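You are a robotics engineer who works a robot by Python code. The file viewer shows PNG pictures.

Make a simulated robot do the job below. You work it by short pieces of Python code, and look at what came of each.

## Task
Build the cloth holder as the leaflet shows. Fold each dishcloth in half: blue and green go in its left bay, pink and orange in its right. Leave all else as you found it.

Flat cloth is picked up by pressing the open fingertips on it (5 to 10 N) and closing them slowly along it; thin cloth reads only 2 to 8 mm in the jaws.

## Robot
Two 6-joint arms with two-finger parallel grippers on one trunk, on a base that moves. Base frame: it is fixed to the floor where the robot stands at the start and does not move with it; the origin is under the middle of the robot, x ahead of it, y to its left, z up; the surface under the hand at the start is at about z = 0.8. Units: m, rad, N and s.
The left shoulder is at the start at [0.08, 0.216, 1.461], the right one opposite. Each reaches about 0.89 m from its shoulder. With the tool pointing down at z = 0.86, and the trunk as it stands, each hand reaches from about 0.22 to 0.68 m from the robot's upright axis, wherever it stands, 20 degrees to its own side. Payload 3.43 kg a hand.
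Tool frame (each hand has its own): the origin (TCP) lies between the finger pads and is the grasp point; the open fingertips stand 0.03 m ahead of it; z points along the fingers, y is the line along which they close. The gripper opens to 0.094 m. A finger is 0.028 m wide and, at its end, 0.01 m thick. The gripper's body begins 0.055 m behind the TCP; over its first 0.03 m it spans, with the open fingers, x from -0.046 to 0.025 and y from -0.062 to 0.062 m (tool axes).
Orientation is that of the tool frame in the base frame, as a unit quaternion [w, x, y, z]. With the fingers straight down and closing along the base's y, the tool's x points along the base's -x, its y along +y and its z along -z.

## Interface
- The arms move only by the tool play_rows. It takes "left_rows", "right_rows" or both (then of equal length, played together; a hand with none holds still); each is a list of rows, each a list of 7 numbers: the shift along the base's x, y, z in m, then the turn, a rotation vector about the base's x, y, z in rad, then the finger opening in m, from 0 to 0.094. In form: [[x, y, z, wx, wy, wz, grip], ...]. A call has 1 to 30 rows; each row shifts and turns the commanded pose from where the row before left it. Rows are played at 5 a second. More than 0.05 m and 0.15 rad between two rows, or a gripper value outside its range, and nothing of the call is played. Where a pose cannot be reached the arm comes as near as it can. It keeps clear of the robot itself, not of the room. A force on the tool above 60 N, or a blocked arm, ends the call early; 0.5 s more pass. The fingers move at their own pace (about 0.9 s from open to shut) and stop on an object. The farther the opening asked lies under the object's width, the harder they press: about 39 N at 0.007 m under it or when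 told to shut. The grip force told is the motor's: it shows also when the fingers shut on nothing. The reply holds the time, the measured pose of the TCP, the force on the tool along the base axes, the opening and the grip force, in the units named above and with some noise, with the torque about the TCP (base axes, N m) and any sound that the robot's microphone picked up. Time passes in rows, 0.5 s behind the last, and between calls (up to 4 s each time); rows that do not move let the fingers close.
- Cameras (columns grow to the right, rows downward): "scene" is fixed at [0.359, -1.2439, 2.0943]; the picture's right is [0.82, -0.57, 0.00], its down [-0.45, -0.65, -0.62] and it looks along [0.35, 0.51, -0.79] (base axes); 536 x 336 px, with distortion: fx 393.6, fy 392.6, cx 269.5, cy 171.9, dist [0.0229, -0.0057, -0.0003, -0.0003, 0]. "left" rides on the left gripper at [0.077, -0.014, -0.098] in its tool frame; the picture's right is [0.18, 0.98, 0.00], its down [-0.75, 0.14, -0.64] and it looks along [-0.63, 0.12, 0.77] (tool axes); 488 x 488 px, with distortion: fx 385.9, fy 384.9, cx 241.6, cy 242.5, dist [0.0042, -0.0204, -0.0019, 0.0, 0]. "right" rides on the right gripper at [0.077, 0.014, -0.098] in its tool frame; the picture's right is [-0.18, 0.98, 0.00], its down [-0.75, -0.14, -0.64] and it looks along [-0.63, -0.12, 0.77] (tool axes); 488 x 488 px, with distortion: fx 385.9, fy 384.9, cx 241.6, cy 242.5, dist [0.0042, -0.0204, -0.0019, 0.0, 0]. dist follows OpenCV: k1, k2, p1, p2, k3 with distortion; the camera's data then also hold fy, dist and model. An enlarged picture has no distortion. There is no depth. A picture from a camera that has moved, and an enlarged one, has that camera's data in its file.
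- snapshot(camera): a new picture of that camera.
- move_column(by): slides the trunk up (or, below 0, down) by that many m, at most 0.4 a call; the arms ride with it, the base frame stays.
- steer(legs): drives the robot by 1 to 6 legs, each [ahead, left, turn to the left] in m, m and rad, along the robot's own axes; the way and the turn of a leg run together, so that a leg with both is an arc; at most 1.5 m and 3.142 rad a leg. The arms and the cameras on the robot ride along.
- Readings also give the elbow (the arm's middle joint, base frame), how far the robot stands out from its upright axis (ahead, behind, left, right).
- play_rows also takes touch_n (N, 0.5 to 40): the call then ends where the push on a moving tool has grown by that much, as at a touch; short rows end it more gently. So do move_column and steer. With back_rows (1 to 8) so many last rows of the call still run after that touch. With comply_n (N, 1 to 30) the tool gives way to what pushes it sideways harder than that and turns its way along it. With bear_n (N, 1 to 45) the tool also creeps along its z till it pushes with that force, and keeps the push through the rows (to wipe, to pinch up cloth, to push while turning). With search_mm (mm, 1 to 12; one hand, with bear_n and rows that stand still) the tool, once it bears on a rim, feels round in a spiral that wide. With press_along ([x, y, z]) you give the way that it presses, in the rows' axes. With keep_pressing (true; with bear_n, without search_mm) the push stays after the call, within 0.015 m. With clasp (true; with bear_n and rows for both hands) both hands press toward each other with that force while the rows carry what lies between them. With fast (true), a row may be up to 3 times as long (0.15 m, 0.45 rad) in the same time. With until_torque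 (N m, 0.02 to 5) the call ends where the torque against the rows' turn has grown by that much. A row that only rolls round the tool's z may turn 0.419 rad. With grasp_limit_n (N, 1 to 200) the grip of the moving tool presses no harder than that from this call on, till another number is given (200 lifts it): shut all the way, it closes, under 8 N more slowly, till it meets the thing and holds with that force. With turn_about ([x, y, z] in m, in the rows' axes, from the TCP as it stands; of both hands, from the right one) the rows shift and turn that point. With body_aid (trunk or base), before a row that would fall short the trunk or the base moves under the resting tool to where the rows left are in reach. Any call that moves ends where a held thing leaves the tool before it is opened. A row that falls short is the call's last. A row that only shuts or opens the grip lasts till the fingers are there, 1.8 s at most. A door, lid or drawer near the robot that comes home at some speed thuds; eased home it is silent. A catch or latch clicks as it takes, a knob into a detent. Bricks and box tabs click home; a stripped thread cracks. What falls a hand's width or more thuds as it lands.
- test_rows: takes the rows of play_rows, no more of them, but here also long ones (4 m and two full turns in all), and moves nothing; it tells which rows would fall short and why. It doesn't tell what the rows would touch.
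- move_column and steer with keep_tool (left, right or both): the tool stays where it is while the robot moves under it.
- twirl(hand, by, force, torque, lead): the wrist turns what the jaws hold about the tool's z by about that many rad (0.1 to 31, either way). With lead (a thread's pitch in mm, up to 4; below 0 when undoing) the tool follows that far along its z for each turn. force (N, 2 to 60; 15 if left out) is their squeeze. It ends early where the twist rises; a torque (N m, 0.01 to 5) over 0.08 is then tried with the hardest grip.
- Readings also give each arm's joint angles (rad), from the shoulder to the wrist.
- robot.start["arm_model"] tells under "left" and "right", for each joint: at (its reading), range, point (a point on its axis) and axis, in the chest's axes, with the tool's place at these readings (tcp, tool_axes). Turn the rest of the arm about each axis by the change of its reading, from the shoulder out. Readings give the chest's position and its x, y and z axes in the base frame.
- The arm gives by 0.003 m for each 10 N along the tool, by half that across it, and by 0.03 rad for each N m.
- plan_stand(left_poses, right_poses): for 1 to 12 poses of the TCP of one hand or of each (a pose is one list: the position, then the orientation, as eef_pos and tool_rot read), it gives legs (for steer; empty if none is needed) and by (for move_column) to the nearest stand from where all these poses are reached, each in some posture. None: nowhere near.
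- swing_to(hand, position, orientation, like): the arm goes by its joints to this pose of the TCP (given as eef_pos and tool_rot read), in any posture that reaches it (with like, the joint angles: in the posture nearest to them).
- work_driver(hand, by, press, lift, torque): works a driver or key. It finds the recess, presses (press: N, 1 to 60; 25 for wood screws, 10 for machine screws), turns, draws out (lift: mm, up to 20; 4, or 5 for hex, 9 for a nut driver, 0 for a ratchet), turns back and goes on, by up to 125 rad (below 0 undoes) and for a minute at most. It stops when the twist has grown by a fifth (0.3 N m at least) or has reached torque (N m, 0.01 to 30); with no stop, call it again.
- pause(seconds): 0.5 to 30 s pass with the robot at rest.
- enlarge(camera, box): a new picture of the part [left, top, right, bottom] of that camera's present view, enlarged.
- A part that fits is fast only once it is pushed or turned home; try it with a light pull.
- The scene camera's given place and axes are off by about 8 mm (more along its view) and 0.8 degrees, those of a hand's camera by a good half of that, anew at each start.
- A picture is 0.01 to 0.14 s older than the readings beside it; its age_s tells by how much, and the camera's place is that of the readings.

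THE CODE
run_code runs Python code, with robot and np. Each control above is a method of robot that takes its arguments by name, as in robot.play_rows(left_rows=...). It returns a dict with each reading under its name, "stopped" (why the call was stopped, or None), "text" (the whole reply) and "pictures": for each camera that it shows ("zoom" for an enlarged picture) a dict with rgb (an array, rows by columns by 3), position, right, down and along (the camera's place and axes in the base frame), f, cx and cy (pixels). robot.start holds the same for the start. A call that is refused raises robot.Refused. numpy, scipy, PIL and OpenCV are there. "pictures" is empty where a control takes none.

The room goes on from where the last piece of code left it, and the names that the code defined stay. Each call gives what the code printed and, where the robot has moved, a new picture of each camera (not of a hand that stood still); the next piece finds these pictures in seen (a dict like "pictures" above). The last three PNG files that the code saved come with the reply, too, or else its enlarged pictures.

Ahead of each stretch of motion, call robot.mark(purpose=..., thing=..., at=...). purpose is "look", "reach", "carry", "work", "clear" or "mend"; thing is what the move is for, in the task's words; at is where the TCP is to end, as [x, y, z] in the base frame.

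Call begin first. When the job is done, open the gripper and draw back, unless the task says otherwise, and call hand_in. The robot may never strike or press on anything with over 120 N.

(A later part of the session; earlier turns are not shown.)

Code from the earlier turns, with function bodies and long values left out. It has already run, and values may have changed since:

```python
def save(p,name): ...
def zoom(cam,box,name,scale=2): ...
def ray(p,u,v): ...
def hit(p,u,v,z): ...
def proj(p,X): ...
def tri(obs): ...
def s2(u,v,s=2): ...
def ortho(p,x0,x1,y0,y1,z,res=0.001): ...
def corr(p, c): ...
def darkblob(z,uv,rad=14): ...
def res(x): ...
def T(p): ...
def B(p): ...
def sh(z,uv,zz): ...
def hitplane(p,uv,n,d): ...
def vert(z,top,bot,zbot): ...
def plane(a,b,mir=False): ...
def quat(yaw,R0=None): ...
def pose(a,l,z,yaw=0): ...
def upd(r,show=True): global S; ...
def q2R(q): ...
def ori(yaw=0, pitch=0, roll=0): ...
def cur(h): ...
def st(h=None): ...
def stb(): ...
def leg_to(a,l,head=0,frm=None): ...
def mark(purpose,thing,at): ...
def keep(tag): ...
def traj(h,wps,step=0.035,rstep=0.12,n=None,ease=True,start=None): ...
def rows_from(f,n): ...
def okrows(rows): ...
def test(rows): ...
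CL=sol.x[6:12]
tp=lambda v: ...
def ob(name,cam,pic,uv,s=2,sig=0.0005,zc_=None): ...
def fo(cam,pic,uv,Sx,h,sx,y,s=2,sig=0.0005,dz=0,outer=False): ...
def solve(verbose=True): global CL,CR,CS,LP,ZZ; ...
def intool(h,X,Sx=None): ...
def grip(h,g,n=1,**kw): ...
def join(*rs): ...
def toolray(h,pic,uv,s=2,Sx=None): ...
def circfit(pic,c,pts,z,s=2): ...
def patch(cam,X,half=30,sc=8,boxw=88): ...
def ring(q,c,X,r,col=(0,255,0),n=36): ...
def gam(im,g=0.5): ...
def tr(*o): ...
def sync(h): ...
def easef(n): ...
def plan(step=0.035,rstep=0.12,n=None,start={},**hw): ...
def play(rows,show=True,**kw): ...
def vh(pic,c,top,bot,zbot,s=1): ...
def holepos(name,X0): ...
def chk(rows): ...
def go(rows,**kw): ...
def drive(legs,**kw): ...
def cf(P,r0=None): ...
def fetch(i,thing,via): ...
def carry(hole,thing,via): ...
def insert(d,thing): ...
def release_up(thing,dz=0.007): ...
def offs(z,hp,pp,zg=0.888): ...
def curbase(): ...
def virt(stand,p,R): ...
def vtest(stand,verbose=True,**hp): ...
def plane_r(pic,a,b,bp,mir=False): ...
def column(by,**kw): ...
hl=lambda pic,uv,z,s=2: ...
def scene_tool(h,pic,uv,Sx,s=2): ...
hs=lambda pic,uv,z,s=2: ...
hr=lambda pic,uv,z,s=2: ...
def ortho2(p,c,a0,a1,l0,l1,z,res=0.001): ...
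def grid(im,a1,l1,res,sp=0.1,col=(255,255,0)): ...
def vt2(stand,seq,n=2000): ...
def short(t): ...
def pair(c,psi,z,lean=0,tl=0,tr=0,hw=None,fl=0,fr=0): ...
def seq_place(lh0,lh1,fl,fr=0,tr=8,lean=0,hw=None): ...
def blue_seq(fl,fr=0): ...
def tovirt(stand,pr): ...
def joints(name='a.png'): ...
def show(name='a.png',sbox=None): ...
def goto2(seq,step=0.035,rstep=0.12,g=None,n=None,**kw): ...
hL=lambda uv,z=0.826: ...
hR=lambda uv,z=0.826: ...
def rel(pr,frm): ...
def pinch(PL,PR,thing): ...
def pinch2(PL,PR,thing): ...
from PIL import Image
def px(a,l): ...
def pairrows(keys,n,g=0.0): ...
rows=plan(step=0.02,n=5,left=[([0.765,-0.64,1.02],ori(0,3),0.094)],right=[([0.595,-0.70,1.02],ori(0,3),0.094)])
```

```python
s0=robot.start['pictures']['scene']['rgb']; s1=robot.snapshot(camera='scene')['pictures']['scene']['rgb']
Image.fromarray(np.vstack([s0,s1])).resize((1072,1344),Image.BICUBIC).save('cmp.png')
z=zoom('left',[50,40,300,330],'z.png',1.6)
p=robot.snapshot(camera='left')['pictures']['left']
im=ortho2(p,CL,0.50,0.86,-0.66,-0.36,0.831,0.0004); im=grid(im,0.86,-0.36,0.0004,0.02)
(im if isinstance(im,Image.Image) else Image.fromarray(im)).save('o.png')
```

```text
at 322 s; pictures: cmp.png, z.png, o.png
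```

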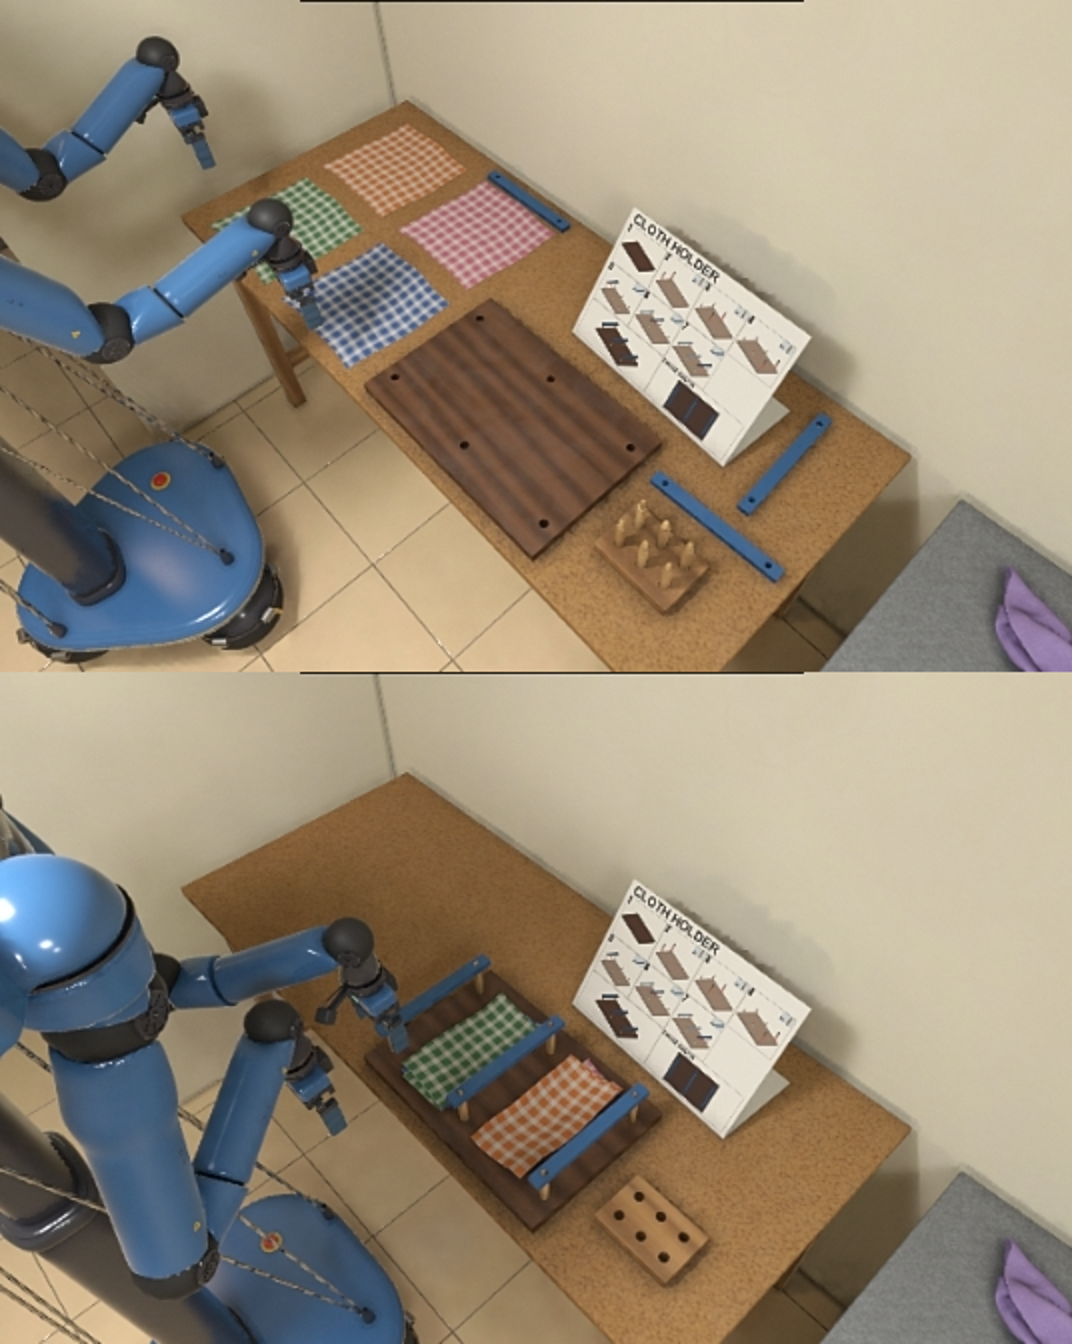

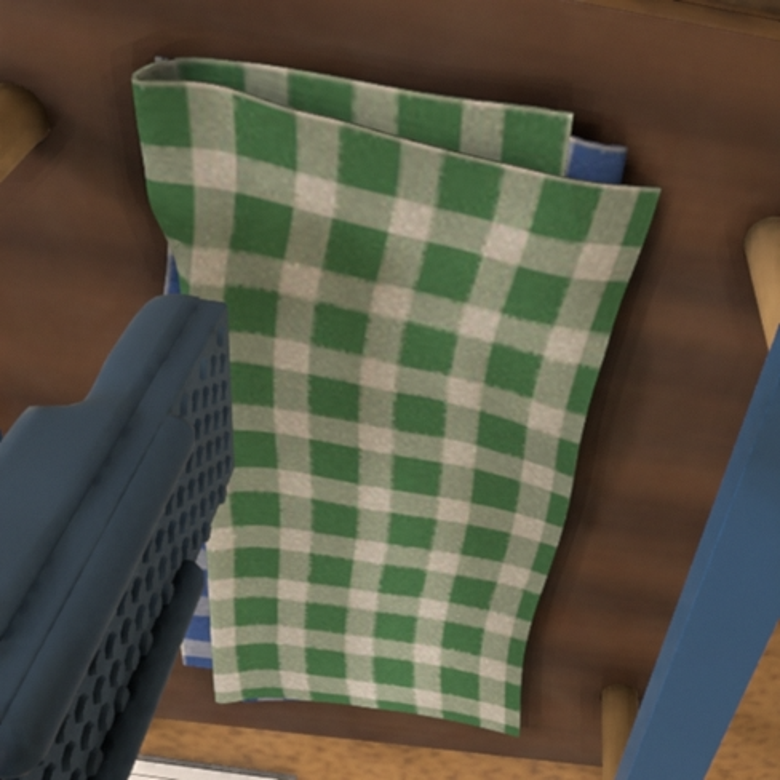

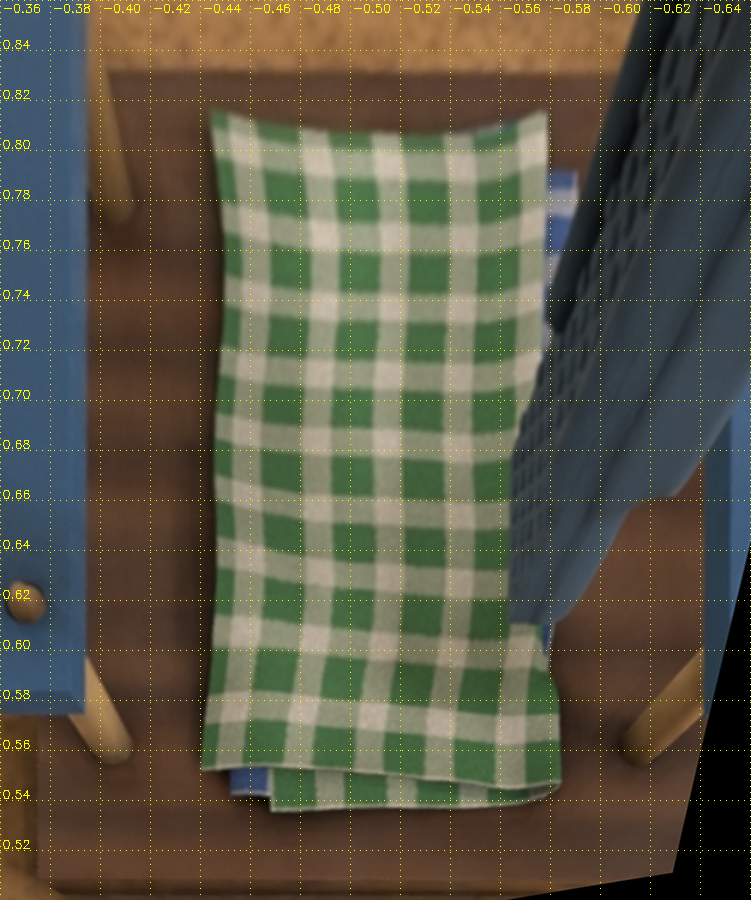

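Request:
hand_in()

```text
Handed in.
```

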